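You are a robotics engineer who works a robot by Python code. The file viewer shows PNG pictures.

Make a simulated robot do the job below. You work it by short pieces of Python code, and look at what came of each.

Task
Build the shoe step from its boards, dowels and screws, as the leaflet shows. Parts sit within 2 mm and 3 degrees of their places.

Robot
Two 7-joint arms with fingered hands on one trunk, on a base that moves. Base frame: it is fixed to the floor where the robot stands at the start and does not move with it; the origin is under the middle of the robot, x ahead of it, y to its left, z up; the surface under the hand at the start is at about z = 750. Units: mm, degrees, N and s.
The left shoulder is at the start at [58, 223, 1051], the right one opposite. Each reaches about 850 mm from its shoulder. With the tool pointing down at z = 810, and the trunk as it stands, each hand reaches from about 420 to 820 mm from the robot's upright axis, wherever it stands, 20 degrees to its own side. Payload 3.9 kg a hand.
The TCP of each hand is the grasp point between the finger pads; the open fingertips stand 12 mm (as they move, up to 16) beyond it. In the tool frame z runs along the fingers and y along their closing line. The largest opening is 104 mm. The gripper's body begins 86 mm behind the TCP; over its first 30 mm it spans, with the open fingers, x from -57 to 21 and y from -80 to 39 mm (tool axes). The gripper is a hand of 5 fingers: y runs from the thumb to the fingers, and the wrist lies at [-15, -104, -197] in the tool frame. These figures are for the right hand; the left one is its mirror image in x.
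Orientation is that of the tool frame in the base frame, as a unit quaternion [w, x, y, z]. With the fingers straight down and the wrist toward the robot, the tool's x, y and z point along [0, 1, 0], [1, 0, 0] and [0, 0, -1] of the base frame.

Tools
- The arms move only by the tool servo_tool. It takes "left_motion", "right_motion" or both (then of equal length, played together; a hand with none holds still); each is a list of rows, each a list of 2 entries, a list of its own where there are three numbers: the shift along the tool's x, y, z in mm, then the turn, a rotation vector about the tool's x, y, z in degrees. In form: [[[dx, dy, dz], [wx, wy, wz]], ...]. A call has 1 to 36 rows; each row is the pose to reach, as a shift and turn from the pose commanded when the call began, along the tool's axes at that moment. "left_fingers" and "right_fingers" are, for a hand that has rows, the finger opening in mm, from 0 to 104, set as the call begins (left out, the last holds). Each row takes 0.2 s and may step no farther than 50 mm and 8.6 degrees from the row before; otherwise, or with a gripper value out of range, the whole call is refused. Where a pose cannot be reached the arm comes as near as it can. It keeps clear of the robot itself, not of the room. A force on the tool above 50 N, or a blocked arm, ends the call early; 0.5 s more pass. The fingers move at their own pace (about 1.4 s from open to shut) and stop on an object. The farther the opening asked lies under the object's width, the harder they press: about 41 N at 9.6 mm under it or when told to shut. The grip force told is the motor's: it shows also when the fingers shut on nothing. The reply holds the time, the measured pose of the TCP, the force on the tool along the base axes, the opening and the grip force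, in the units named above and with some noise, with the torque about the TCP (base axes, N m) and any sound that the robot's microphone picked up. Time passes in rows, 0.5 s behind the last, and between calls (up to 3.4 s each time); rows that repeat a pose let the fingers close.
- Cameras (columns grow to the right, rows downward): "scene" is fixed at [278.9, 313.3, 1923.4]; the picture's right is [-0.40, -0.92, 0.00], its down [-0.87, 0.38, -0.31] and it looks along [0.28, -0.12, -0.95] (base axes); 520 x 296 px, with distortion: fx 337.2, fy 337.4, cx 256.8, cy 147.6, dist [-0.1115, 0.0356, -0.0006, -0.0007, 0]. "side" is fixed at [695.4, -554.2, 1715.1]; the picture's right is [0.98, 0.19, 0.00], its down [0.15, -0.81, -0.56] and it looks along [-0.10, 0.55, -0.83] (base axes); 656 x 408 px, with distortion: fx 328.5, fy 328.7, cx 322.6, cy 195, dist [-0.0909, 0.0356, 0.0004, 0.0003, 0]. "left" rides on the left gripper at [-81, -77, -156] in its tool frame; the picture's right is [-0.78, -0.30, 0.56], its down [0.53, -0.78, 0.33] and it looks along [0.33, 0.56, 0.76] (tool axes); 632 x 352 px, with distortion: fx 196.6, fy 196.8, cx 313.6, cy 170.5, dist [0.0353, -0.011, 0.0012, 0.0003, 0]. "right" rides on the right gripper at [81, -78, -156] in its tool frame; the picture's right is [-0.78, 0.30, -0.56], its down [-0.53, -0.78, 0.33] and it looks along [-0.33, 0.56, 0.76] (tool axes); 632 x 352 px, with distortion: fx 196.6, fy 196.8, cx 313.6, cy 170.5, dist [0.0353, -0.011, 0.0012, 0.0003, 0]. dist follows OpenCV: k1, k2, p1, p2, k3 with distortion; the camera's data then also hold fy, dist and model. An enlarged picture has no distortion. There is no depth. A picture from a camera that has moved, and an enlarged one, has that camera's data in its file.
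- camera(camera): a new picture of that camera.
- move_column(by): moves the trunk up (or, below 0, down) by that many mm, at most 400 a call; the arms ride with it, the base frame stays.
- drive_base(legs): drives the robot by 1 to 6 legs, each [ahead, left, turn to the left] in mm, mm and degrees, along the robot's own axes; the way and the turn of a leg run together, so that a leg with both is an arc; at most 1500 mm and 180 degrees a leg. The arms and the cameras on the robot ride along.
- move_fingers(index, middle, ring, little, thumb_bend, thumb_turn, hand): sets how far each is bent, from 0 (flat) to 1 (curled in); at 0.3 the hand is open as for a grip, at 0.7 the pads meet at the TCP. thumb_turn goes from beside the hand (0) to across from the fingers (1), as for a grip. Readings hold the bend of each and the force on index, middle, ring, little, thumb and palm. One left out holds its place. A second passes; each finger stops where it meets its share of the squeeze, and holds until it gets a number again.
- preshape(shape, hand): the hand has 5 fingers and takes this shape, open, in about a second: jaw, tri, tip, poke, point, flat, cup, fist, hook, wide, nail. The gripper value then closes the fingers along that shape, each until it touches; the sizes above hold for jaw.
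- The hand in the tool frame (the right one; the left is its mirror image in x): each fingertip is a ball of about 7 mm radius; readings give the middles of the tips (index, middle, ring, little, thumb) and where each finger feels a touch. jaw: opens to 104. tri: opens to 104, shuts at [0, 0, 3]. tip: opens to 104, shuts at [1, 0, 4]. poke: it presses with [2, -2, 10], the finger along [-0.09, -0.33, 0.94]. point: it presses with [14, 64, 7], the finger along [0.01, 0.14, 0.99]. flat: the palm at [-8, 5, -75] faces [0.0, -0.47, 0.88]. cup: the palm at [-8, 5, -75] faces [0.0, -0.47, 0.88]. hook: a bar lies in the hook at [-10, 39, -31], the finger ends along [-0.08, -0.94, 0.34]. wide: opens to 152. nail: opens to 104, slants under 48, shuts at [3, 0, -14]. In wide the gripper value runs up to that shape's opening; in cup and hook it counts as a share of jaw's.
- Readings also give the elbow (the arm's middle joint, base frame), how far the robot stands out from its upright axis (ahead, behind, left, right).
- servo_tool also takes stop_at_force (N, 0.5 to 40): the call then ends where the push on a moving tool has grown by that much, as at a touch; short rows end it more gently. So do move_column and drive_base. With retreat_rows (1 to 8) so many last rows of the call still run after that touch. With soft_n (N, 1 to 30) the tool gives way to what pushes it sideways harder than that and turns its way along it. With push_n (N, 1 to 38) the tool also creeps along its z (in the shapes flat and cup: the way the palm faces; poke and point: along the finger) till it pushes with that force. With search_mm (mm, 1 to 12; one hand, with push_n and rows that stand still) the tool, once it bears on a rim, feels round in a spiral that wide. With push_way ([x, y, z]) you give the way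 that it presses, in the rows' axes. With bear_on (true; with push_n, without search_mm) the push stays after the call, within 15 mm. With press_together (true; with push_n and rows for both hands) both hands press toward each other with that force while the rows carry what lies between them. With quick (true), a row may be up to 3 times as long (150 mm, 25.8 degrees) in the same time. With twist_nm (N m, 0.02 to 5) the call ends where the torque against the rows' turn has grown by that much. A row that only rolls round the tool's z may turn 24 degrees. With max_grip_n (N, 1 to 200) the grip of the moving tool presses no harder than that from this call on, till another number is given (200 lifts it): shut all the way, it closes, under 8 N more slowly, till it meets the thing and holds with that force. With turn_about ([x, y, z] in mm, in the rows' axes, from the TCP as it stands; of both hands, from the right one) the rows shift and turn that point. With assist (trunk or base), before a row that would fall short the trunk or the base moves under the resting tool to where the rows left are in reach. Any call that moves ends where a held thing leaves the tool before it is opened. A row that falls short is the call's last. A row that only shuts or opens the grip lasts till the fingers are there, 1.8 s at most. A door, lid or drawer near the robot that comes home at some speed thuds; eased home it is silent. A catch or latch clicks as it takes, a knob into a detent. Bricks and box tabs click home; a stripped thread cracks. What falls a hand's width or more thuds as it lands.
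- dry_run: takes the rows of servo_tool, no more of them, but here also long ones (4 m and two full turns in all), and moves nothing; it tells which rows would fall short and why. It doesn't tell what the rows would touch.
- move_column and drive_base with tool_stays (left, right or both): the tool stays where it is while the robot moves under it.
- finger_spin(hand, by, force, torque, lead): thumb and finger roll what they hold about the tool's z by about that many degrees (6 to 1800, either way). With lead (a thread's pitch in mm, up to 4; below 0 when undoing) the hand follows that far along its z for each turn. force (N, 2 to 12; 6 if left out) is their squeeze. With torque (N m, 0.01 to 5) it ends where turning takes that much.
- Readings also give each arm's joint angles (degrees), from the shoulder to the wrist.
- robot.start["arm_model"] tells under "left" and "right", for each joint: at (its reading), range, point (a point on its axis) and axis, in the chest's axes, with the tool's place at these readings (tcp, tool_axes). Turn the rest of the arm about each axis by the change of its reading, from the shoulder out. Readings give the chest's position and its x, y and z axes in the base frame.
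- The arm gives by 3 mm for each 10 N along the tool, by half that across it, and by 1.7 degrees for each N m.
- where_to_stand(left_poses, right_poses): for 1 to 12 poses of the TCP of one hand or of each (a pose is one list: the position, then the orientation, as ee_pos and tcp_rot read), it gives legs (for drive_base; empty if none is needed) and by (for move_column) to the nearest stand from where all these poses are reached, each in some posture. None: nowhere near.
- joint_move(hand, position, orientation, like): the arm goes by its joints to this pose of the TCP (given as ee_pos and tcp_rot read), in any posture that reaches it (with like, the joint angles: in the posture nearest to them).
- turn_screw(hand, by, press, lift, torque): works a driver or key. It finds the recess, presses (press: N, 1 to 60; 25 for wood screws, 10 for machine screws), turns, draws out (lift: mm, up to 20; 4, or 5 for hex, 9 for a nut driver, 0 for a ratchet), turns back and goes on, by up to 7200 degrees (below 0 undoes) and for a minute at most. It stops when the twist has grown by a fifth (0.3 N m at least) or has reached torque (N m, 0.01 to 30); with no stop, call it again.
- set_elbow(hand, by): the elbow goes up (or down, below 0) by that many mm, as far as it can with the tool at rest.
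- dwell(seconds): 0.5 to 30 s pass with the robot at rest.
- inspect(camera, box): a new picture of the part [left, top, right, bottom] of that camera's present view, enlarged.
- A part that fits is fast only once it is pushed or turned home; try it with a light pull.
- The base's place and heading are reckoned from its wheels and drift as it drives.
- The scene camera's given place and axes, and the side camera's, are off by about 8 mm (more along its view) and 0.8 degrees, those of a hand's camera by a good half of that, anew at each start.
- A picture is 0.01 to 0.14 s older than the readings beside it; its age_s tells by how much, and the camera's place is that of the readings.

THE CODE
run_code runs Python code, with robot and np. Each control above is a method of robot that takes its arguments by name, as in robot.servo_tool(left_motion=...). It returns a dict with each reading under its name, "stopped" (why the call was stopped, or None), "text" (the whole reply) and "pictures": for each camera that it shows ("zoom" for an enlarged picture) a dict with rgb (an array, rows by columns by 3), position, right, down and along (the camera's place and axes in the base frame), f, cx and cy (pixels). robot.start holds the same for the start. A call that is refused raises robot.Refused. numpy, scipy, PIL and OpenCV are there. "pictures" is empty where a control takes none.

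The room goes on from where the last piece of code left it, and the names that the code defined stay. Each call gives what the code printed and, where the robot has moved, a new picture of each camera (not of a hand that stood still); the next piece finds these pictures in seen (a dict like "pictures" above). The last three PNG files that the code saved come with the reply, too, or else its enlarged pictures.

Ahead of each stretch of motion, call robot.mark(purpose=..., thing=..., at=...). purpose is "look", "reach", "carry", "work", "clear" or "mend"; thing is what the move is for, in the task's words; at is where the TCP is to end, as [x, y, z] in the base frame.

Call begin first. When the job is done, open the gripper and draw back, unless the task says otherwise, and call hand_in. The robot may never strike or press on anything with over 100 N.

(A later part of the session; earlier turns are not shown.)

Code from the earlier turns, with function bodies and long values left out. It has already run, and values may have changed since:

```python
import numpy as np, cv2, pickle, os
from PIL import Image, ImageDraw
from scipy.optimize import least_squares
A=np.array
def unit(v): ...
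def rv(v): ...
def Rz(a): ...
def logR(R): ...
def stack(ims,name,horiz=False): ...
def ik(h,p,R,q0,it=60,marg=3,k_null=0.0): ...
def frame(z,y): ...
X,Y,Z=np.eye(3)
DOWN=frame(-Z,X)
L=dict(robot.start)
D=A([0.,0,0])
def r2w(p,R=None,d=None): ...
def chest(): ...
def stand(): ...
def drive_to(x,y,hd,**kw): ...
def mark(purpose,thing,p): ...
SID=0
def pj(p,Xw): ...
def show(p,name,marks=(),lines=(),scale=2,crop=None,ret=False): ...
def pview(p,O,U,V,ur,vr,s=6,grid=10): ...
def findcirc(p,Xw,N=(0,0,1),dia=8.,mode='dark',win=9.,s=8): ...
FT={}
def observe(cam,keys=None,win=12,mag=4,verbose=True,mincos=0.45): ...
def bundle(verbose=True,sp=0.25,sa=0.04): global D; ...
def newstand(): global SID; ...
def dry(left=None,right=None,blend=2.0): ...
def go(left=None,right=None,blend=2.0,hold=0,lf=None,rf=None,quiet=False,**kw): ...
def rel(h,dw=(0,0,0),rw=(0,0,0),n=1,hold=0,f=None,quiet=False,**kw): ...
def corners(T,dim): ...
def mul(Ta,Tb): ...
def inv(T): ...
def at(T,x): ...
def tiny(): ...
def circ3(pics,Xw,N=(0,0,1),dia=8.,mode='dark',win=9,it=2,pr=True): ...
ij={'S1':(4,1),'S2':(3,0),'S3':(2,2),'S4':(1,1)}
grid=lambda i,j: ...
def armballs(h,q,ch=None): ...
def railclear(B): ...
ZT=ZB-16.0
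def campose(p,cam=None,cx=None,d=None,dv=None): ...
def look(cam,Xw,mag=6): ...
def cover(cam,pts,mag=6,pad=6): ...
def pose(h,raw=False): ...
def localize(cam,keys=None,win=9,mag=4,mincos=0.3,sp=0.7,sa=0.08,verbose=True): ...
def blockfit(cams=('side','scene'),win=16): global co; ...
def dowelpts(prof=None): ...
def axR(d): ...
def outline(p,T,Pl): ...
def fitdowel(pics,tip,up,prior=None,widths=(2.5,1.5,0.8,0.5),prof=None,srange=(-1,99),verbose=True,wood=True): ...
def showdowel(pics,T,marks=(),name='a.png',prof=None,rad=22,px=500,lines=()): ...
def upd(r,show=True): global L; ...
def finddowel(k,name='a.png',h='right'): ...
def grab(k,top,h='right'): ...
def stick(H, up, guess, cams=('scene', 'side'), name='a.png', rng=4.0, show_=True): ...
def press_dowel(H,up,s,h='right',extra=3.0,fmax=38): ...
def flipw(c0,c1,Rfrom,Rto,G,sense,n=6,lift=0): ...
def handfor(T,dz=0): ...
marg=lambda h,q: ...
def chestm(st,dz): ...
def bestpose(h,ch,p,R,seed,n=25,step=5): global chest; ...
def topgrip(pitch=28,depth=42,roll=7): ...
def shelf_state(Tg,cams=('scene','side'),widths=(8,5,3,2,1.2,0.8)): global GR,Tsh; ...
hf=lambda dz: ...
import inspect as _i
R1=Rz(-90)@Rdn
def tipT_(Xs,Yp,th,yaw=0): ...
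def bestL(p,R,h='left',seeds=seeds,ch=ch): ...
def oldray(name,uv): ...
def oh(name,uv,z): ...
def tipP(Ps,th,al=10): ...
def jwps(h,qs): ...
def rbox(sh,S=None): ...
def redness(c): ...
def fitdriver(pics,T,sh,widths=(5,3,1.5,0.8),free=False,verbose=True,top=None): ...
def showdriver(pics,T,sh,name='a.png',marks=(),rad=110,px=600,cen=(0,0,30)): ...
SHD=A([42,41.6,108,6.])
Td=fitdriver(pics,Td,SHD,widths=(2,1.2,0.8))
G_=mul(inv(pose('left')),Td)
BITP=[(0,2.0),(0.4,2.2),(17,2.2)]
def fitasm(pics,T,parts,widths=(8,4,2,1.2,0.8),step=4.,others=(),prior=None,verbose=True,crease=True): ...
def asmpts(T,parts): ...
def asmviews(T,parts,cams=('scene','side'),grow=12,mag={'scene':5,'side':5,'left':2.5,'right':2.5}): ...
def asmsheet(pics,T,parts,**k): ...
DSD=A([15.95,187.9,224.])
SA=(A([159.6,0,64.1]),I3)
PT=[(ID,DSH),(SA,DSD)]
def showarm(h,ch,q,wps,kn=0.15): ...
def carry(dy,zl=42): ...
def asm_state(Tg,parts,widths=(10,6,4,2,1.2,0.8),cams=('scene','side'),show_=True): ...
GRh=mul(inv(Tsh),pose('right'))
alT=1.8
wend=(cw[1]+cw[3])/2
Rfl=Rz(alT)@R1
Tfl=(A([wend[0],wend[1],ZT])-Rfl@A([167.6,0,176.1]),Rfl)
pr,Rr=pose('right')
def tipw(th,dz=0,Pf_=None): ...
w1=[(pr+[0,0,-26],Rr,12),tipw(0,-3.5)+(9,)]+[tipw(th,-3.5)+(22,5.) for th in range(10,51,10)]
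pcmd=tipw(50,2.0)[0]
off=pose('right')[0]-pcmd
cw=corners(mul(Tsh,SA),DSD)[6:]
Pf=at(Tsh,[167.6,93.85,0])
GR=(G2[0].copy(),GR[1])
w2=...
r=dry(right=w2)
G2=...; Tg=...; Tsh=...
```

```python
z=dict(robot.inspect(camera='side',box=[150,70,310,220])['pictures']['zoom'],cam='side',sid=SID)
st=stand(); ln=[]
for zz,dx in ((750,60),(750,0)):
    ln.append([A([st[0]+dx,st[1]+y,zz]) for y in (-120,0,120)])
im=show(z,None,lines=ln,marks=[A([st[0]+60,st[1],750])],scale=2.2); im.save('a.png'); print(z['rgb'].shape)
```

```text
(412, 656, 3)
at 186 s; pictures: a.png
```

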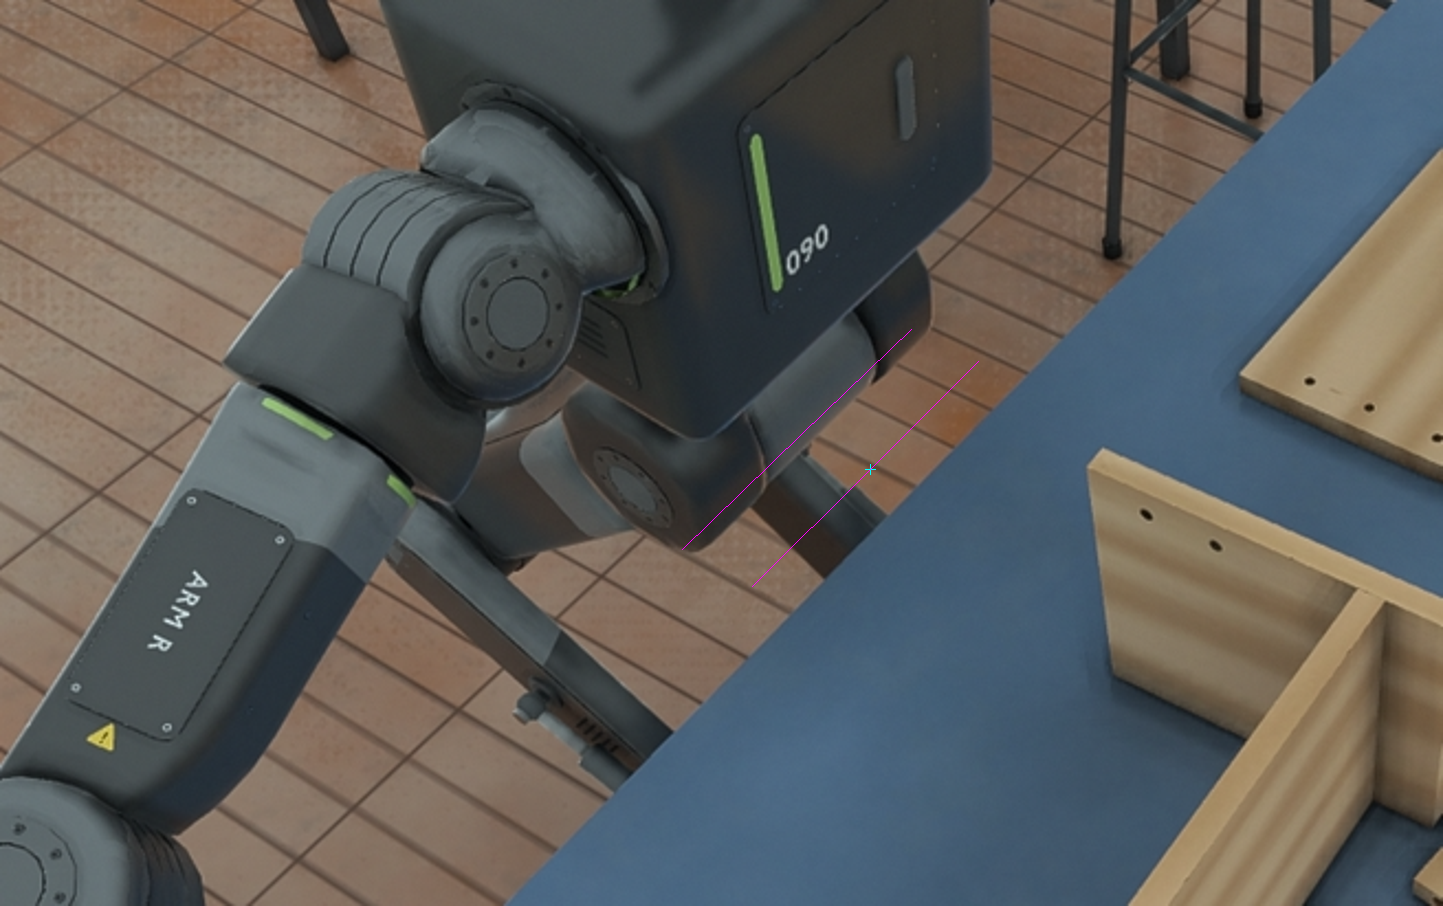

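```python
def sym(uvr,uvl):
    def rs(x): return np.concatenate([pj(z,A([x[0],st[1]-x[1],x[2]]))-A(uvr)/2.2,pj(z,A([x[0],st[1]+x[1],x[2]]))-A(uvl)/2.2])
    so=least_squares(rs,[100,100,800]); return (so.x-[st[0],0,0]).round(),so.fun.round(1)
print('hip',sym((700,548),(930,318)),'chest',sym((700,437),(988,178)))
q=A(L['right_joint angles'],float); PRH=pose('right')
for tgt in ([40,200,-30],[30,170,-28],[30,230,-35]):
    print(tgt); qq=q.copy()
    for f in np.linspace(0,1,7)[1:]:
        s=st+(A(tgt)-st)*f; c=chestm(s,20); qq,ep,ea,pts=ik('right',c[1].T@(PRH[0]-c[0]),c[1].T@PRH[1],qq,it=30)
        print('    ',qq.round(),(c[0]+c[1]@pts[3]).round(),round(railclear(armballs('right',qq,c))),round(ep+ea,1))
    showarm('left',chestm(tgt,20),[90,10,-60,60,50,-70,20],[(grid(*ij['S4'])+[0,0,z_],Rz(-40)@DOWN) for z_ in (158,230)])
```

```text
hip (array([ 22., 122., 768.]), array([-0.9, -0.9,  1. ,  1. ])) chest (array([ 83., 134., 910.]), array([ 0.8,  0.9, -0.9, -1. ]))
[40, 200, -30]
     [ 35.  65. -40.  94. 147. -36. -23.] [ 161. -206.  946.] 129 0.0
     [ 46.  56. -48.  92. 138. -36. -16.] [ 160. -216.  927.] 119 0.2
     [ 53.  47. -55.  89. 132. -35. -12.] [ 161. -224.  915.] 111 0.1
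     [ 58.  38. -60.  85. 128. -35.  -9.] [ 162. -229.  908.] 106 0.1
     [ 62.  28. -64.  80. 125. -35.  -8.] [ 162. -230.  905.] 105 0.1
     [ 65.  19. -67.  74. 124. -35.  -8.] [ 162. -228.  904.] 107 0.1
   [ 619. -130.  963.] [ 99  10 -73  64  58 -78  43] marg 33 elbow [ 497.  236. 1082.] wrist [ 549.  -52. 1161.] rail 210
   [ 619. -130. 1035.] [108   7 -74  58  65 -81  39] marg 30 elbow [ 487.  227. 1132.] wrist [ 549.  -52. 1233.] rail 223
  worst 0.0
[30, 170, -28]
     [ 35.  65. -40.  95. 146. -36. -23.] [ 162. -211.  946.] 124 0.0
     [ 46.  56. -49.  93. 137. -34. -15.] [ 163. -226.  927.] 109 0.2
     [ 54.  47. -56.  90. 131. -33. -10.] [ 165. -237.  916.] 98 0.1
     [ 59.  38. -62.  86. 126. -31.  -7.] [ 168. -246.  909.] 89 0.1
     [ 63.  28. -66.  81. 124. -31.  -5.] [ 169. -251.  907.] 84 0.1
     [ 65.  18. -69.  76. 122. -31.  -5.] [ 170. -252.  906.] 83 0.1
   [ 619. -130.  963.] [ 98  12 -73  67  59 -78  41] marg 35 elbow [ 490.  234. 1079.] wrist [ 549.  -52. 1161.] rail 210
   [ 619. -130. 1035.] [107  10 -74  61  66 -81  38] marg 33 elbow [ 481.  225. 1130.] wrist [ 549.  -52. 1233.] rail 223
  worst 0.0
[30, 230, -35]
     [ 37.  64. -41.  93. 145. -38. -23.] [ 159. -200.  943.] 135 0.0
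     [ 48.  53. -49.  89. 137. -39. -16.] [ 157. -202.  922.] 133 0.0
     [ 56.  43. -55.  84. 131. -39. -13.] [ 156. -202.  911.] 133 0.2
     [ 61.  32. -60.  77. 128. -41. -12.] [ 155. -198.  906.] 137 0.2
     [ 64.  22. -63.  70. 127. -42. -12.] [ 154. -190.  906.] 145 0.2
     [ 67.  10. -65.  61. 126. -44. -14.] [ 153. -177.  910.] 158 0.0
   [ 619. -130.  963.] [ 98  11 -71  61  56 -78  42] marg 34 elbow [ 493.  235. 1079.] wrist [ 549.  -52. 1161.] rail 210
   [ 619. -130. 1035.] [107   9 -73  54  63 -81  38] marg 32 elbow [ 482.  225. 1129.] wrist [ 549.  -52. 1233.] rail 223
  worst 0.0
at 186 s; pictures: none, as the robot has not moved
```

```python
S4=grid(*ij['S4']); mark('reach','screw',S4+[0,0,165])
drive_to(45,200,-30,tool_stays='right'); newstand()
for h in ('left','right'): o=observe(h,win=14,mag=4,mincos=0.3,verbose=False); print(h,list(o))
bundle(sp=0.7,sa=0.08,verbose=False); print(D,stand(),r2w(L['right_elbow']).round())
Tsh=asm_state(Tsh,PT,show_=False); tiny()
```

```text
t=190.1 stopped=None | 
  L [ 633.6  382.2 1010.7] z [ 0. -0. -1.] y [ 0.99 -0.17  0.  ] F [ 0.3 -0.3 -3.6] M [-0.01 -0.01  0.01] gap 26.9 grip 41.1 q [ 55  90 -20 118  76 -88  45]
  R [557.2  46.4 843.9] z [ 0.02  0.9  -0.44] y [0.97 0.09 0.23] F [-6.   2.1 13.2] M [ 0.02 -0.03 -0.02] gap 8.4 grip 41.3 q [ 64  20 -68  76 124 -35  -8]
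stand [ 50.11 197.62 -30.08]
left []
right []
[-1.43 -1.94 -0.28] [ 50.11 197.62 -30.08] [ 166. -235.  905.]
asm [554.86 137.82 844.48] sd [0.01 0.01 0.02 0.01 0.   0.  ] [('scene', 566, 496), ('side', 514, 488)]
at 190 s; pictures: scene, left, side
```

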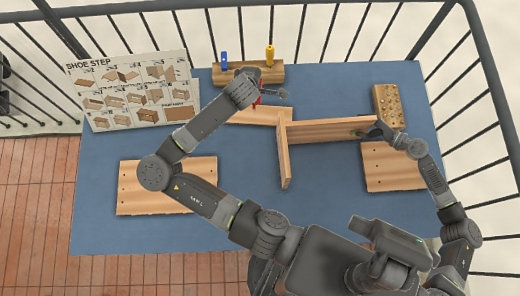

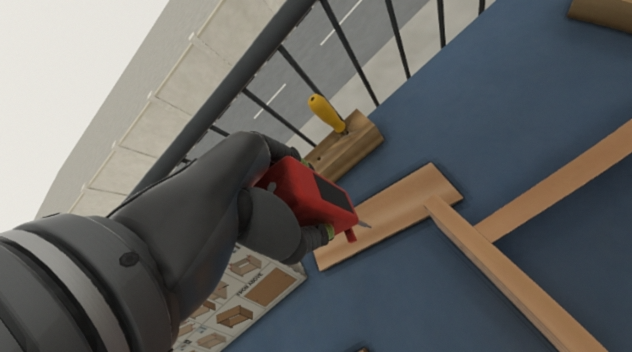

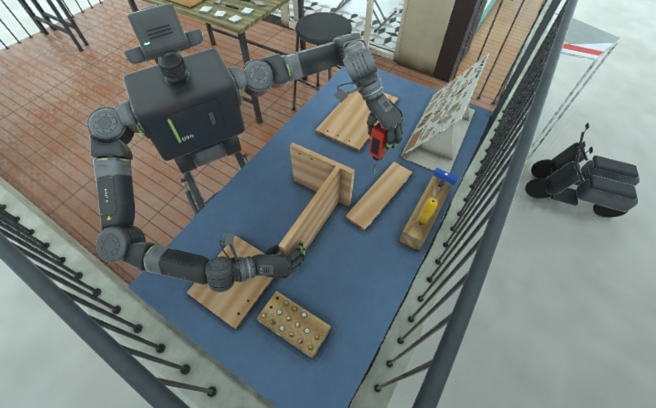

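```python
blockfit(); S4=grid(*ij['S4']); print(S4)
TIPD=A([0.1,0,166.1])
def drvpose(tip,zdir,ydir,G=None):
    G=G or G_; Rd=frame(zdir,ydir); return mul((A(tip,float)-Rd@TIPD,Rd),inv(G))
yS=Rz(-40)@X
pe,Re=drvpose(S4+[0,0,16],-Z,yS)
wl=[(A([672,300,1035.]),Rz(-16)@DOWN,36),(A([680,60,1040.]),Rz(-30)@DOWN,40),(pe+[18,25,35],Re,36),(pe,Re,18)]
r=dry(left=wl)
def drv_state(cams=('left','side'),h='left',widths=(5,3,1.5,0.8),keys=None,name='a.png',marks=(),rad=25):
    global G_,Td,TIP
    if keys is not None: localize(h,keys=keys,mincos=0.2,sp=1.0)
    Tg=mul(pose(h),G_); pics=[cover(c,list(corners(Tg,SHD[:3])),4 if c==h else 6,pad=8) for c in cams]
    Td=fitdriver(pics,Tg,SHD,widths=widths); G_=mul(inv(pose(h)),Td); TIP=at(Td,TIPD)
    print('  driver in tool',G_[0].round(1),logR(G_[1]).round(2),'tip in tool',at(G_,TIPD).round(1),'tip',TIP.round(2))
    ims=[]; zs=[]
    for c in cams:
        z=look(c,TIP,6); t,R=campose(z); r=int(rad*z['f']/((TIP-t)@R[:,2])); zs.append(z)
        ims.append(show(z,None,marks=[TIP]+list(marks),crop=(TIP,r),scale=250/r))
    stack(ims,name,True); return zs
if 'every row' in r['text']:
    go(left=wl,hold=1)
    for k in ij: FT[k]=grid(*ij[k])
    zs=drv_state(keys=['S1','S2','S3','S4','B1','B2','B3','B4','B5'],marks=[S4]); print('head-tip',(S4-TIP).round(2))
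```

```text
block ['S1', 'S2', 'S3', 'S4'] moved [ 0.19 -0.02  0.  ] 0.05
[ 619.43 -130.47  805.44]
rows 18 every row is in reach
left fingertips at the last pose, as now bent (base frame): [[544.0, -365.0, 974.0], [559.0, -357.0, 975.0], [571.0, -342.0, 980.0], [585.0, -337.0, 992.0], [526.0, -319.0, 976.0]]
t=194.1 stopped=None | left joints allow a turn about the tool's z of: [70.0, -60.0]
  L [ 622.  -128.3  979.1] z [ 0.01  0.   -1.  ] y [ 0.76 -0.65  0.  ] F [ 0.1  1.  -3.6] M [-0.01 -0.    0.  ] gap 26.9 grip 40.6 q [ 92   6 -57  65  45 -87  36]
  loc left ['S3', 'S4', 'B4', 'B5'] dv [-0.77  1.04  0.99 -0.03 -0.04 -0.02] rms 0.07 max 0.13
driver [ 621.59 -129.21  986.47] z [ 0.03  0.03 -1.  ] y [ 0.76 -0.65  0.  ] sd [0.17 0.04 0.22 0.06 0.13 0.19] [('left', 119, 104), ('side', 6, 2)] 
  driver in tool [-2.6  0.4 -8. ] [-0.09  1.86 -0.05] tip in tool [  2.9   0.6 158. ] tip [ 626.48 -124.5   820.51]
head-tip [ -7.05  -5.96 -15.07]
at 194 s; pictures: scene, left, side, a.png
```

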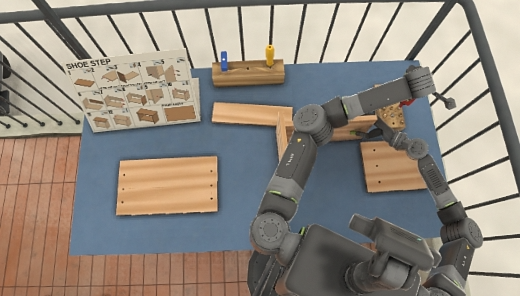

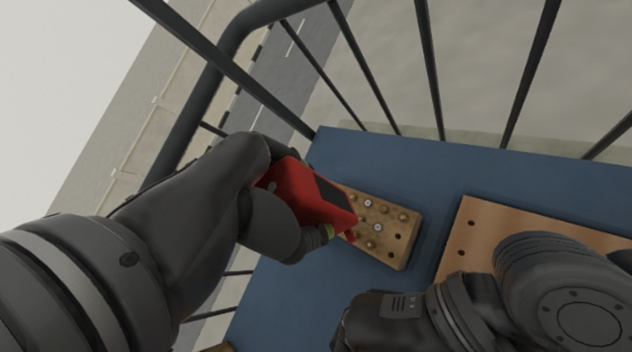

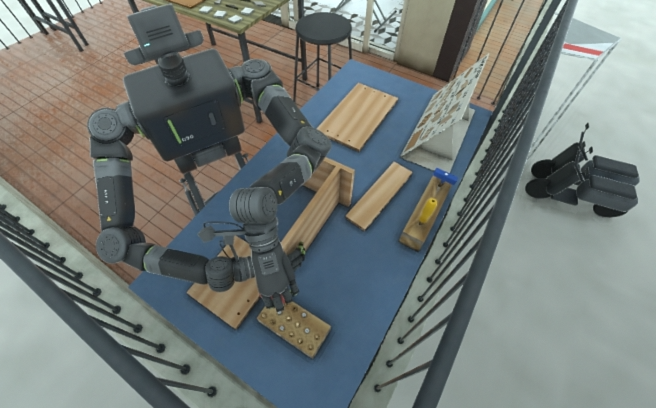

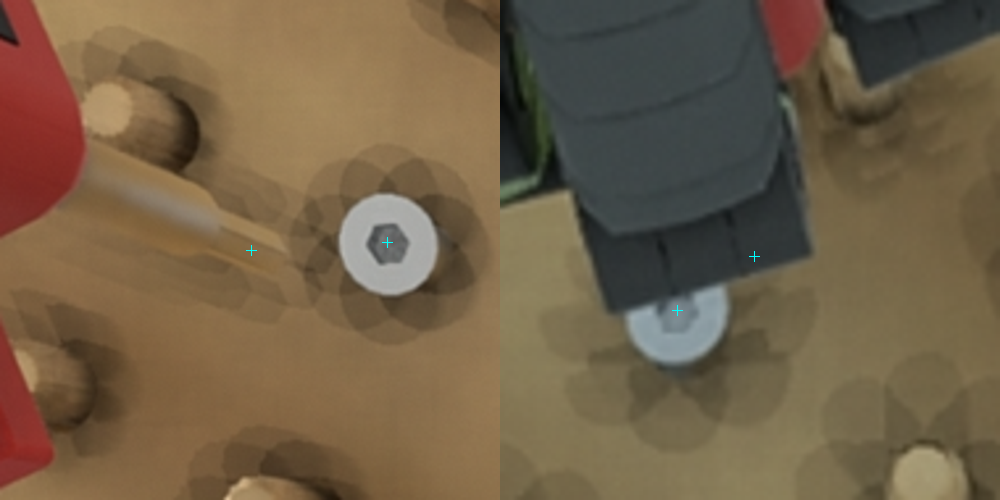

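```python
s=open('lib14.py').read().replace("verbose=True,top=None):","verbose=True,top=None,prior=None):").replace("if top is not None else []))","if top is not None else [])+([prior(t)] if prior else []))")
open('lib14.py','w').write(s); exec(s)
G0=(A([-3.5,0.4,-7.6]),rv([0.22,-0.57,-0.86])); G_=G0
def stretch(im):
    a=np.asarray(im).astype(float); lo,hi=np.percentile(a,1,axis=(0,1)),np.percentile(a,97,axis=(0,1)); return Image.fromarray(np.clip((a-lo)/(hi-lo)*255,0,255).astype(np.uint8))
def drv_state(cams=('left',),h='left',widths=(3,1.5,0.8),keys=None,name='a.png',marks=(),rad=16,sd=(0.5,0.5,0.25),lines=(),vc=None):
    global G_,Td,TIP
    if keys is not None: localize(h,keys=keys,mincos=0.2,sp=1.0)
    Ph=pose(h); Tg=mul(Ph,G_); pics=[cover(c,list(corners(Tg,SHD[:3])),5 if c==h else 6,pad=8) for c in cams]
    Td=fitdriver(pics,Tg,SHD,widths=widths,prior=lambda t:(mul(inv(Ph),t)[0]-G_[0])/A(sd)*3); G_=mul(inv(Ph),Td); TIP=at(Td,TIPD)
    print('  driver in tool',G_[0].round(1),logR(G_[1]).round(2),'tip in tool',at(G_,TIPD).round(1),'tip',TIP.round(2))
    ims=[]; zs=[]; Pl=dowelpts(BITP); Tb=(TIP,axR(-Td[1][:,2]))
    for c in (vc or cams):
        z=look(c,TIP,6); t,R=campose(z); r=int(rad*z['f']/((TIP-t)@R[:,2])); zs.append(z); idx,_=outline(z,Tb,Pl)
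        ims.append(show(z,None,marks=list(marks),lines=[at(Tb,Pl[list(idx)+[idx[0]]])]+list(lines),crop=(TIP,r),scale=250/r)); ims.append(stretch(show(z,None,crop=(TIP,r),scale=250/r)))
    stack(ims,name,True); return zs
print('tip by old grip',at(mul(pose('left'),G0),TIPD).round(2))
zs=drv_state(marks=[S4]); print('head-tip',(S4-TIP).round(2))
```

```text
tip by old grip [ 620.62 -129.99  820.  ]
driver [ 621.84 -129.23  986.11] z [ 0.03  0.03 -1.  ] y [ 0.76 -0.65  0.  ] sd [0.08 0.03 0.08 0.04 0.08 0.18] [('left', 120, 101)] 
  driver in tool [-2.4  0.6 -7.6] [0.07 1.77 0.  ] tip in tool [  2.8   0.4 158.4] tip [ 626.19 -124.44  820.14]
head-tip [ -6.76  -6.03 -14.7 ]
at 194 s; pictures: a.png
```

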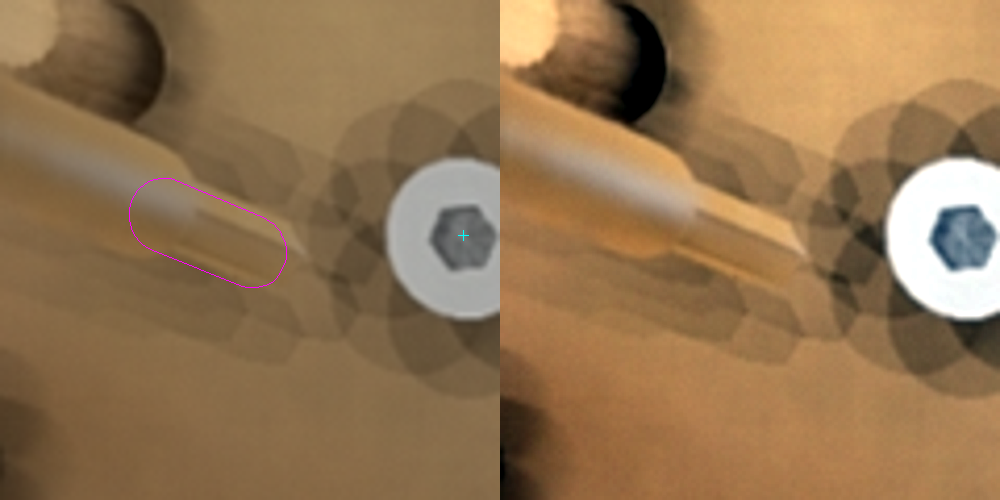

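```python
def tipfit(zs,name='b.png',sz=0.25):
    global TIP,G_,Td
    ax=Td[1][:,2]; t0=TIP.copy()
    Tb=fitdowel(zs,t0,-ax,prof=BITP,srange=(-1,14),wood=False,widths=(1.8,1.0,0.6),verbose=False,prior=lambda t:np.concatenate([(t[1][:,2]+ax)/0.002,[(t[0]-t0)@ax/sz*3]]))
    showdowel(zs,Tb,prof=BITP,name=name,rad=14); print('  tip',Tb[0].round(2),'shift',(Tb[0]-t0).round(2),'in tool',at(inv(pose('left')),Tb[0]).round(1)); return Tb[0]
tp=tipfit(zs); print(L['left_fingertips'],L['left_touch'],L['left_finger forces'])
```

```text
tip [ 624.98 -124.84  820.09] shift [-1.21 -0.41 -0.04] in tool [  1.7  -0.3 158.4]
[[-6.2, 25.1, 5.1], [8.4, 24.3, 4.5], [28.0, 16.5, 0.0], [43.1, 18.9, -12.2], [-1.6, -25.7, 3.9]] [[-7.3, 21.7, 4.6], [8.4, 20.7, 4.0], None, None, [-1.1, -20.8, 2.7]] [23.0, 14.1, 0.1, 0.0, 37.1, 0.0]
at 194 s; pictures: b.png
```

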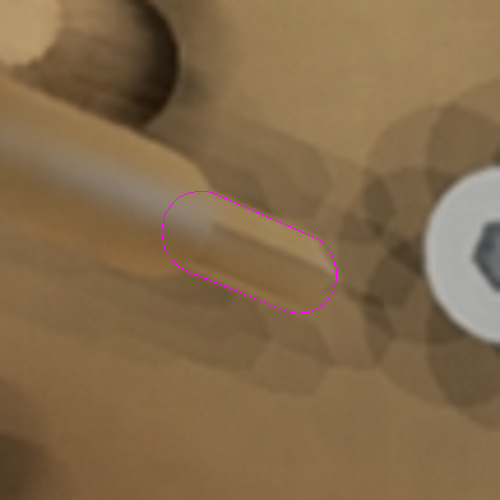

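```python
rel('left',S4+[0,0,6]-tp,n=2,hold=1)
zs=drv_state(keys=['S1','S2','S3','B1','B2','B3','B4','B5'],marks=[S4]); tp=tipfit(zs); print('head-tip',(S4-tp).round(2))
```

```text
t=194.8 stopped=None | left joints allow a turn about the tool's z of: [70.0, -60.0]
  L [ 616.6 -133.   969.7] z [ 0.01  0.01 -1.  ] y [ 0.76 -0.65  0.  ] F [ 0.   1.1 -2. ] M [-0.02  0.02  0.01] gap 26.9 grip 40.8 q [ 92   5 -57  65  45 -87  37]
  loc left ['S3', 'B4', 'B5'] dv [-0.43  0.47  0.5  -0.02 -0.03 -0.06] rms 0.07 max 0.09
driver [ 615.99 -134.66  977.03] z [ 0.02  0.03 -1.  ] y [ 0.76 -0.65  0.  ] sd [0.08 0.03 0.08 0.05 0.08 0.21] [('left', 120, 101)] 
  driver in tool [-2.5  0.6 -7.6] [0.1  1.7  0.06] tip in tool [  2.6   0.3 158.4] tip [ 620.08 -129.94  811.04]
  tip [ 619.47 -130.38  811.02] shift [-0.61 -0.45 -0.03] in tool [  1.8   0.2 158.5]
head-tip [-0.04 -0.08 -5.58]
at 195 s; pictures: scene, left, side, a.png, b.png
```

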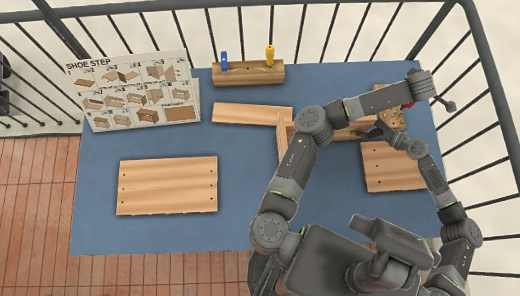

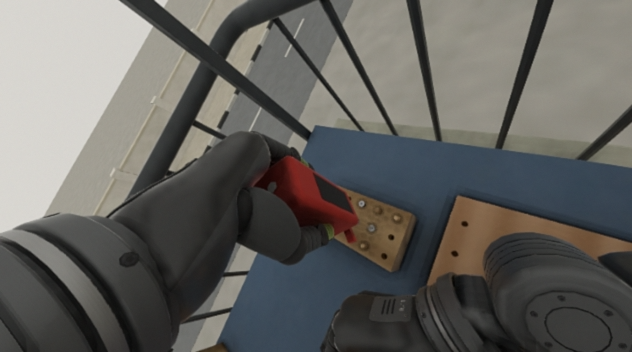

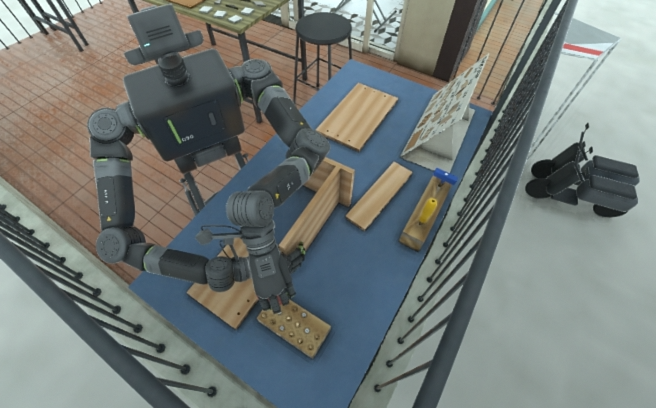

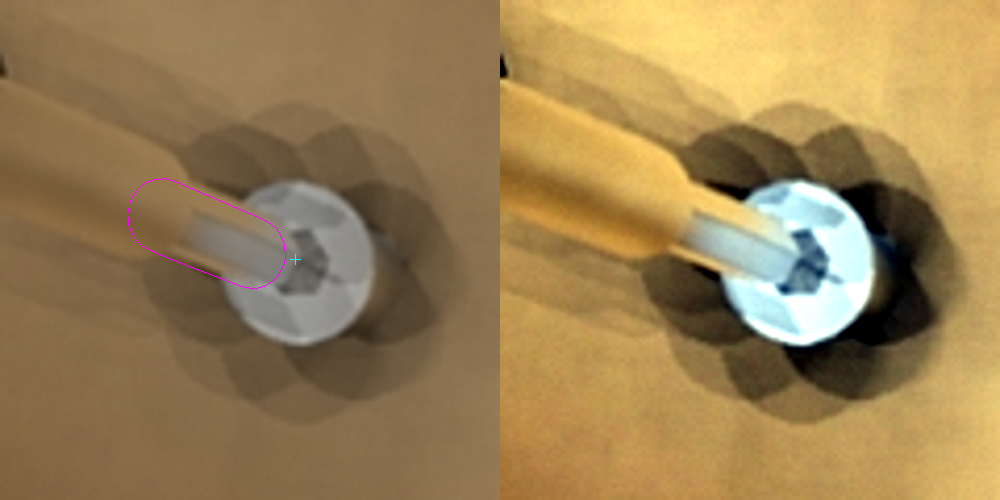

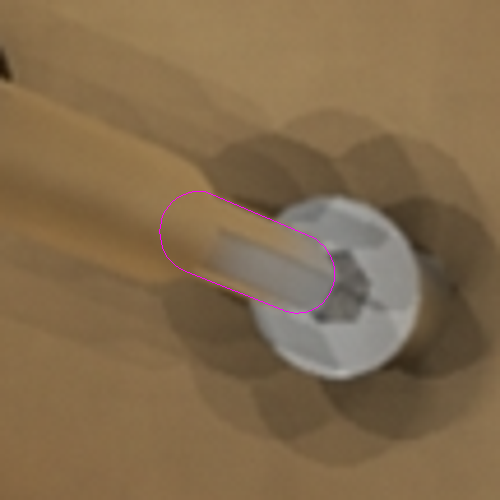

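```python
mark('work','screw',pose('left')[0]+[0,0,12])
r=upd(robot.turn_screw(hand='left',by=360,press=6,lift=20)); print({k:v for k,v in r.items() if not k.startswith(('left_','right_','chest','pictures','text'))})
zs=drv_state(keys=['S1','S2','S3','B1','B2','B3','B4','B5'],marks=[S4],rad=25); print('head-tip',(S4-TIP).round(2))
```

```text
t=288.3 stopped=the bit has found no recess | turned: 0.0 | stopped: the bit has found no recess
  L [ 616.1 -131.5  967.7] z [ 0.02 -0.01 -1.  ] y [ 0.12 -0.99  0.01] F [ 0.2  0.4 -2.4] M [ 0.01 -0.01 -0.01] gap 26.1 grip 40.6 q [ 89   6 -47  56  64 -81 -14]
  R [556.6  45.4 843.1] z [ 0.02  0.9  -0.43] y [0.97 0.09 0.22] F [ 0.3 -1.  -0.7] M [0.09 0.05 0.03] gap 7.5 grip 41.5 q [ 64  20 -68  76 124 -34  -7]
{'stopped': 'the bit has found no recess', 'time_s': 288.3, 'trunk travel left (down, up)': [-193.0, 198.0], 'robot x, y, heading': [119.6, 168.2, -51.0], 'stands out': [725.0, 417.0, 323.0, 397.0], 'turned': 0.0}
  loc left ['S2', 'B2', 'B5'] dv [ 0.63  0.93 -0.24 -0.06 -0.05 -0.12] rms 0.06 max 0.11
driver [ 614.37 -131.73  974.76] z [ 0.02  0.02 -1.  ] y [ 0.02 -1.   -0.01] sd [0.07 0.07 0.08 0.07 0.07 0.22] [('left', 132, 104)] 
  driver in tool [-1.7  1.3 -7.6] [ 1.27 -0.11  6.36] tip in tool [ -1.7  -2.4 158.5] tip [ 617.14 -129.21  808.7 ]
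head-tip [ 2.29 -1.26 -3.26]
at 288 s; pictures: scene, left, side, a.png
```

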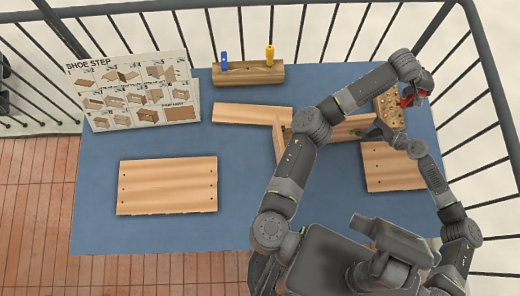

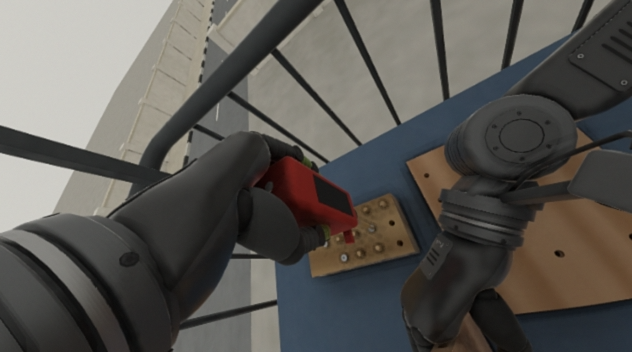

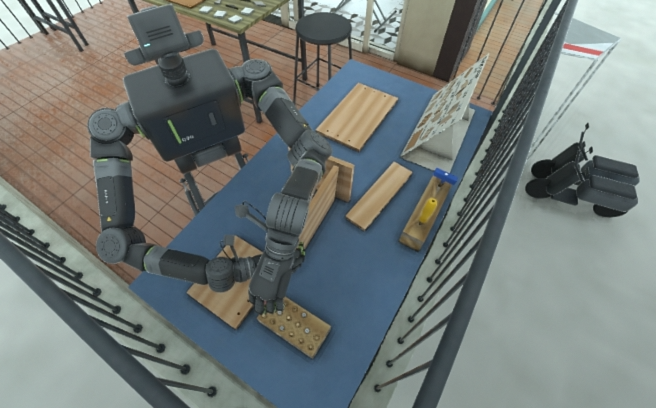

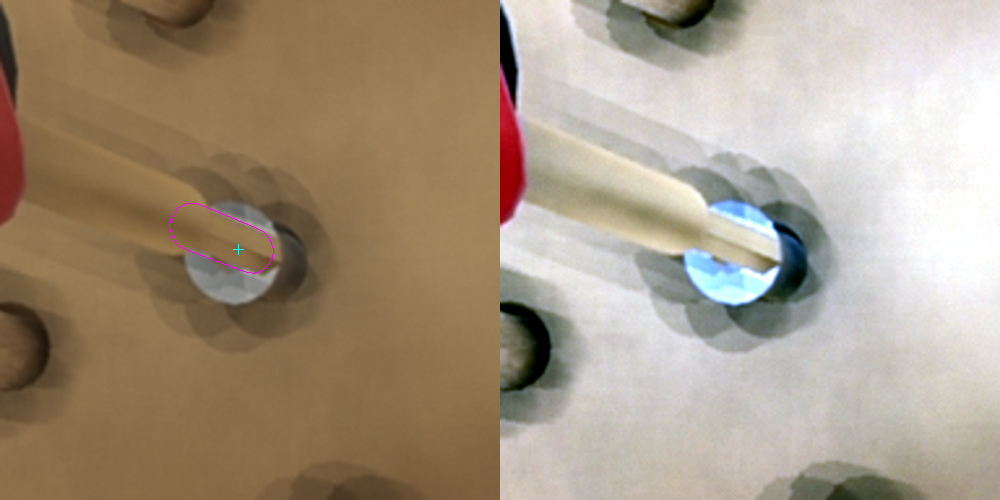

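```python
print(r['text'])
ims=[]
for c in ('left','side','scene'):
    z=look(c,S4,6); t,R=campose(z); rr=int(14*z['f']/((S4-t)@R[:,2])); ims.append(show(z,None,marks=[],crop=(S4,rr),scale=300/rr))
stack(ims,'a.png',True)
z=look('left',S4,6)
for k in ('S1','S2','S3','S4'):
    z=look('left',FT[k],6); f=findcirc(z,FT[k],dia=10,mode='screw',win=9); print(k,None if f is None else ((f[1]-FT[k]).round(2),f[2:]))
blockfit(cams=('side',))
```

```text
time_s: 288.3
left_ee_pos: [532.2, -341.3, 968.7]
left_tcp_rot: [0.006, 0.993, -0.119, 0.008]
left_wrist_force: [0.3, 0.3, -2.4]
left_moment: [0.01, -0.01, -0.01]
left_finger_gap: 26.1
left_grasp_force: 40.6
left_shape: jaw
left_bend: [0.56, 0.54, 0.63, 0.63, 0.58, 1.0]
left_finger forces: [22.7, 15.5, 0.0, 0.0, 38.1, 0.1]
left_fingertips: [[-11.4, 23.9, 4.8], [9.8, 26.7, 4.9], [28.0, 16.5, 0.0], [43.1, 18.9, -12.2], [1.8, -24.1, 1.6]]
left_touch: [[-10.0, 22.0, 5.6], [10.4, 23.7, 4.9], -, -, [2.4, -20.0, 3.4]]
left_joint angles: [89.3, 6.0, -47.1, 56.5, 64.3, -81.1, -13.6]
left_elbow: [542.9, 31.9, 1032.4]
right_ee_pos: [540.0, -155.2, 843.7]
right_tcp_rot: [-0.24, 0.638, 0.557, 0.474]
right_wrist_force: [-0.1, -1.0, -0.7]
right_moment: [0.1, 0.02, 0.03]
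right_finger_gap: 7.5
right_grasp_force: 41.5
right_shape: jaw
right_bend: [0.64, 0.67, 0.7, 0.7, 0.66, 0.99]
right_finger forces: [23.0, 11.1, 6.5, 0.0, 40.1, 0.0]
right_fingertips: [[5.9, 14.7, 4.1], [-12.3, 10.9, 3.5], [-27.2, 7.6, 0.4], [-43.4, 8.4, -12.4], [3.7, -10.0, 1.3]]
right_touch: [[6.9, 11.0, 4.2], [-11.8, 7.1, 3.1], [-26.5, 3.5, -1.9], -, [2.0, -5.1, 1.9]]
right_joint angles: [64.2, 20.2, -67.7, 76.3, 124.1, -34.5, -7.2]
right_elbow: [72.7, -276.7, 904.7]
trunk travel left (down, up): [-193.0, 198.0]
robot x, y, heading: [119.6, 168.2, -51.0]
stands out: [725.0, 417.0, 323.0, 397.0]
chest position: [126.7, 159.6, 1077.2]
chest axes: [[0.6272, -0.7657, -0.1427], [0.7736, 0.6336, 0.0001], [0.0904, -0.1105, 0.9898]]
turned: 0.0
stopped: the bit has found no recess
S1 (array([-0.47,  0.38,  0.  ]), (np.float64(9.852741376834665), 0.31919896809552795, 33.800254821777344))
S2 (array([-0.06, -0.01,  0.  ]), (np.float64(10.082785173664728), 0.03406685826433669, 67.55020141601562))
S3 (array([-2.29, -2.08,  0.  ]), (np.float64(9.996614583333331), 0.6654541473395631, 9.770626068115234))
S4 (array([0.83, 0.01, 0.  ]), (np.float64(10.039493015191757), 0.4142342490133907, 29.127479553222656))
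block ['S1', 'S2', 'S3'] moved [ 0.05 -0.28  0.  ] 0.03
at 288 s; pictures: a.png
```

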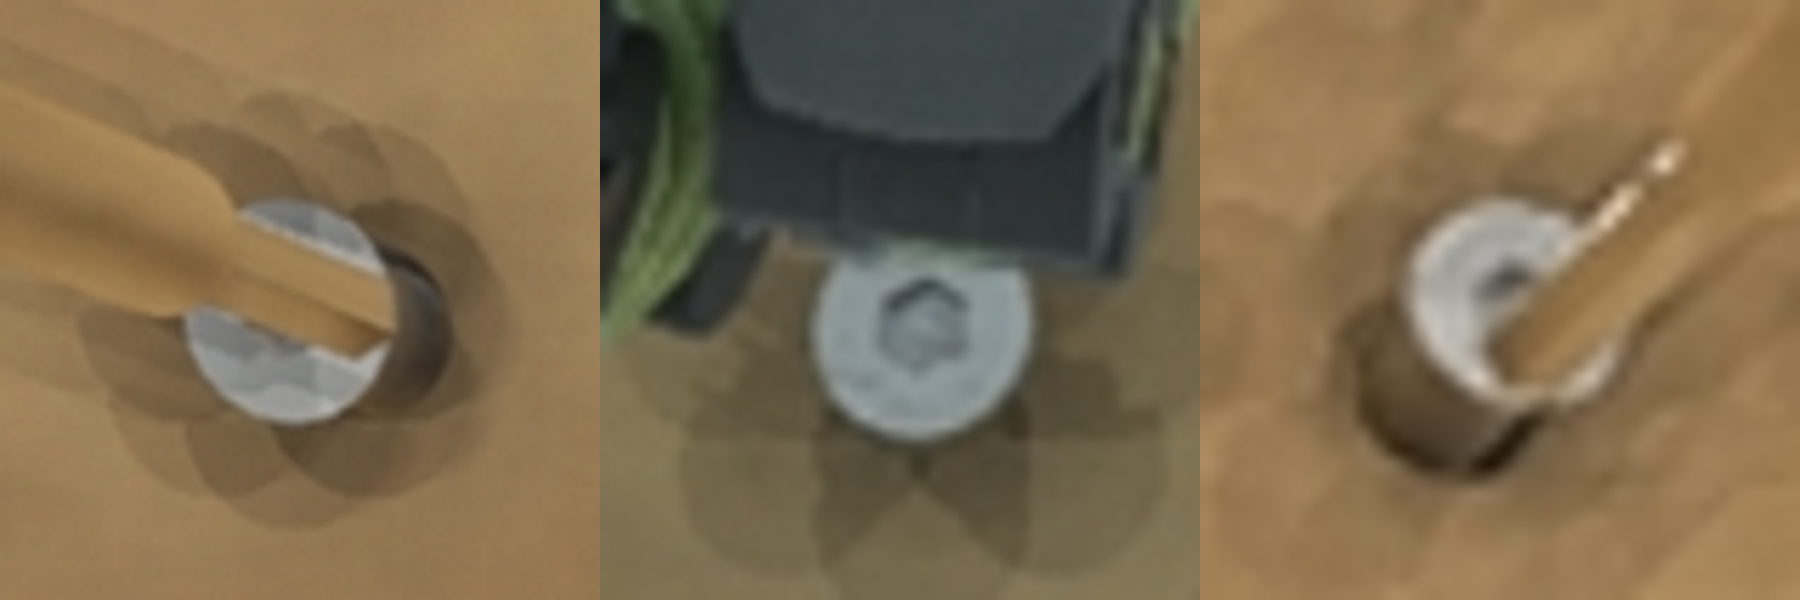

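```python
zl,zc,zsd=look('left',S4,6),look('scene',S4,6),look('side',S4,6)
Hd=circ3([zl,zc,zsd],S4,dia=10,mode='screw',win=8); print('head',Hd)
for z in (zl,zc,zsd):
    f=findcirc(z,S4,dia=10,mode='screw',win=8); print(z['cam'],None if f is None else (f[1].round(2),np.round(f[2:],2)))
ax=Td[1][:,2]
Tb=fitdowel([zl,zc],TIP,-ax,prof=BITP,srange=(-1,14),wood=False,widths=(2.5,1.8,1.0,0.6),prior=lambda t:np.concatenate([(t[1][:,2]+ax)/0.004,[(t[0]-TIP)@ax/0.4]]))
def hexl(c,ax_,ang,r,h=None):
    Rr=frame(ax_,X); P=[A(c)+r*(np.cos(np.radians(ang+60*i))*unit(X-ax_*ax_[0])+np.sin(np.radians(ang+60*i))*unit(Y-ax_*ax_[1])) for i in range(7)]
    return [P]+([[p,p-ax_*h] for p in P[:6]] if h else [])
yd=Td[1][:,1]; a0=np.degrees(np.arctan2(yd[1],yd[0])); print('driver y angle',a0)
ims=[]
for da in (0,20,40):
    t,R=campose(zl); rr=int(9*zl['f']/((S4-t)@R[:,2])); ims.append(show(zl,None,lines=hexl(Tb[0],ax,a0+da,2.3,15),crop=(Tb[0],rr),scale=300/rr))
stack(ims,'a.png',True)
im=pview(zsd,S4,X,Y,8,40) if False else None
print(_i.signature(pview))
```

```text
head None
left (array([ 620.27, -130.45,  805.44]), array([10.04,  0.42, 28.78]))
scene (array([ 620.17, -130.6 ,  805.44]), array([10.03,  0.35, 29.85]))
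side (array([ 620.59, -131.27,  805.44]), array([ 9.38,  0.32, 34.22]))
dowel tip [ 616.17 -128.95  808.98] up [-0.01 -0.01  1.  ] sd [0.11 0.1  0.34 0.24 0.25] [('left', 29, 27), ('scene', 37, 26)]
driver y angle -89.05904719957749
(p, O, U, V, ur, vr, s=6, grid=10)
at 288 s; pictures: a.png
```

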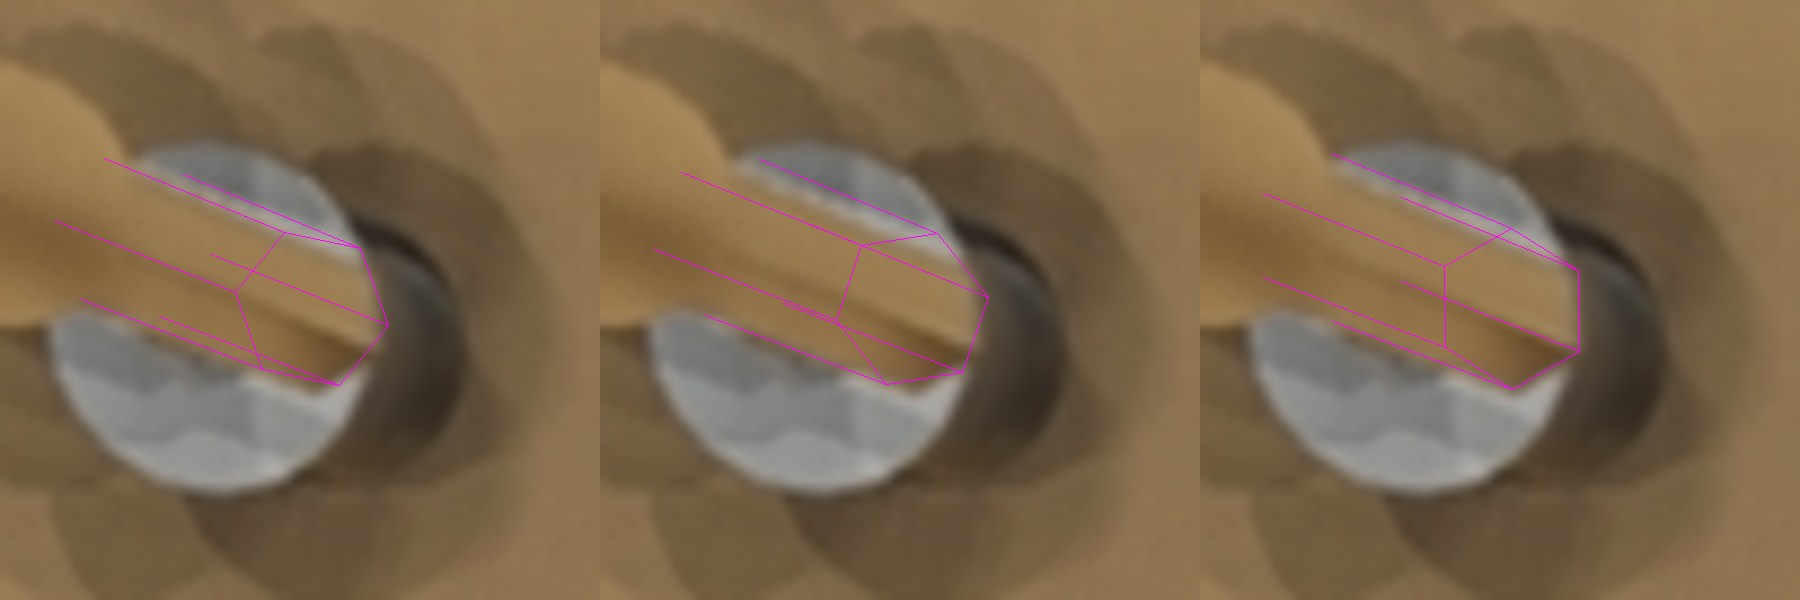

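```python
def rect(p,O,U,V,half,s):
    g=(np.arange(int(2*half*s))+0.5)/s-half; Pw=A(O)+g[None,:,None]*A(U)+g[:,None,None]*A(V); uv=pj(p,Pw).astype(np.float32)
    return cv2.remap(np.asarray(p['rgb']),uv[...,0],uv[...,1],cv2.INTER_CUBIC)
def hexangle(ps,O,U=X,V=Y,rr=(2.2,2.4,2.6)):
    s=40; half=6; im=np.mean([rect(p,O,U,V,half,s).astype(np.float32).mean(2) for p in ps],0); im=cv2.GaussianBlur(im,(0,0),3); gx=cv2.Sobel(im,cv2.CV_32F,1,0); gy=cv2.Sobel(im,cv2.CV_32F,0,1); best=(-1e9,)
    for r in rr:
      for a in np.arange(0,60,2.):
        v=np.radians(a+60*np.arange(7)); P=r*np.stack([np.cos(v),np.sin(v)],1); t=np.linspace(.1,.9,7); Q=(P[:-1,None]+(P[1:]-P[:-1])[:,None]*t[None,:,None]).reshape(-1,2); N=np.repeat(np.stack([np.cos(v[:-1]+np.pi/6),np.sin(v[:-1]+np.pi/6)],1),7,0)
        for dx in np.arange(-.8,.81,.1):
          for dy in np.arange(-.8,.81,.1):
            ij_=((Q+[dx,dy]+half)*s).astype(int); g=gx[ij_[:,1],ij_[:,0]]*N[:,0]+gy[ij_[:,1],ij_[:,0]]*N[:,1]; sc=(np.sign(g)*np.sqrt(np.abs(g))).mean()
            if sc>best[0]: best=(sc,r,a,dx,dy)
    sc,r,a,dx,dy=best; o=Image.fromarray(rect(ps[0],O,U,V,half,s)); d=ImageDraw.Draw(o); v=np.radians(a+60*np.arange(7)); d.line([((dx+r*np.cos(k)+half)*s,(dy+r*np.sin(k)+half)*s) for k in v],fill=(255,0,255))
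    print('  hex r %.1f angle %.0f centre'%(r,a),(A(O)+dx*A(U)+dy*A(V)).round(2),'score %.1f'%sc); return a,A(O)+dx*A(U)+dy*A(V),o
Hd=A([620.2,-130.5,805.44])
a,c,o=hexangle([look('side',S4,6) for _ in range(3)],Hd)
outs=[o]
for k in ('S1','S2','S3'): outs.append(hexangle([look('side',FT[k],6) for _ in range(2)],grid(*ij[k]))[2])
stack(outs,'a.png',True)
```

```text
hex r 2.4 angle 0 centre [ 620.3  -130.8   805.44] score 3.7
  hex r 2.2 angle 38 centre [ 709.32 -130.88  805.51] score 4.2
  hex r 2.2 angle 30 centre [ 679.67 -100.88  805.48] score 3.8
  hex r 2.2 angle 28 centre [ 649.34 -160.83  805.47] score 4.8
at 288 s; pictures: a.png
```

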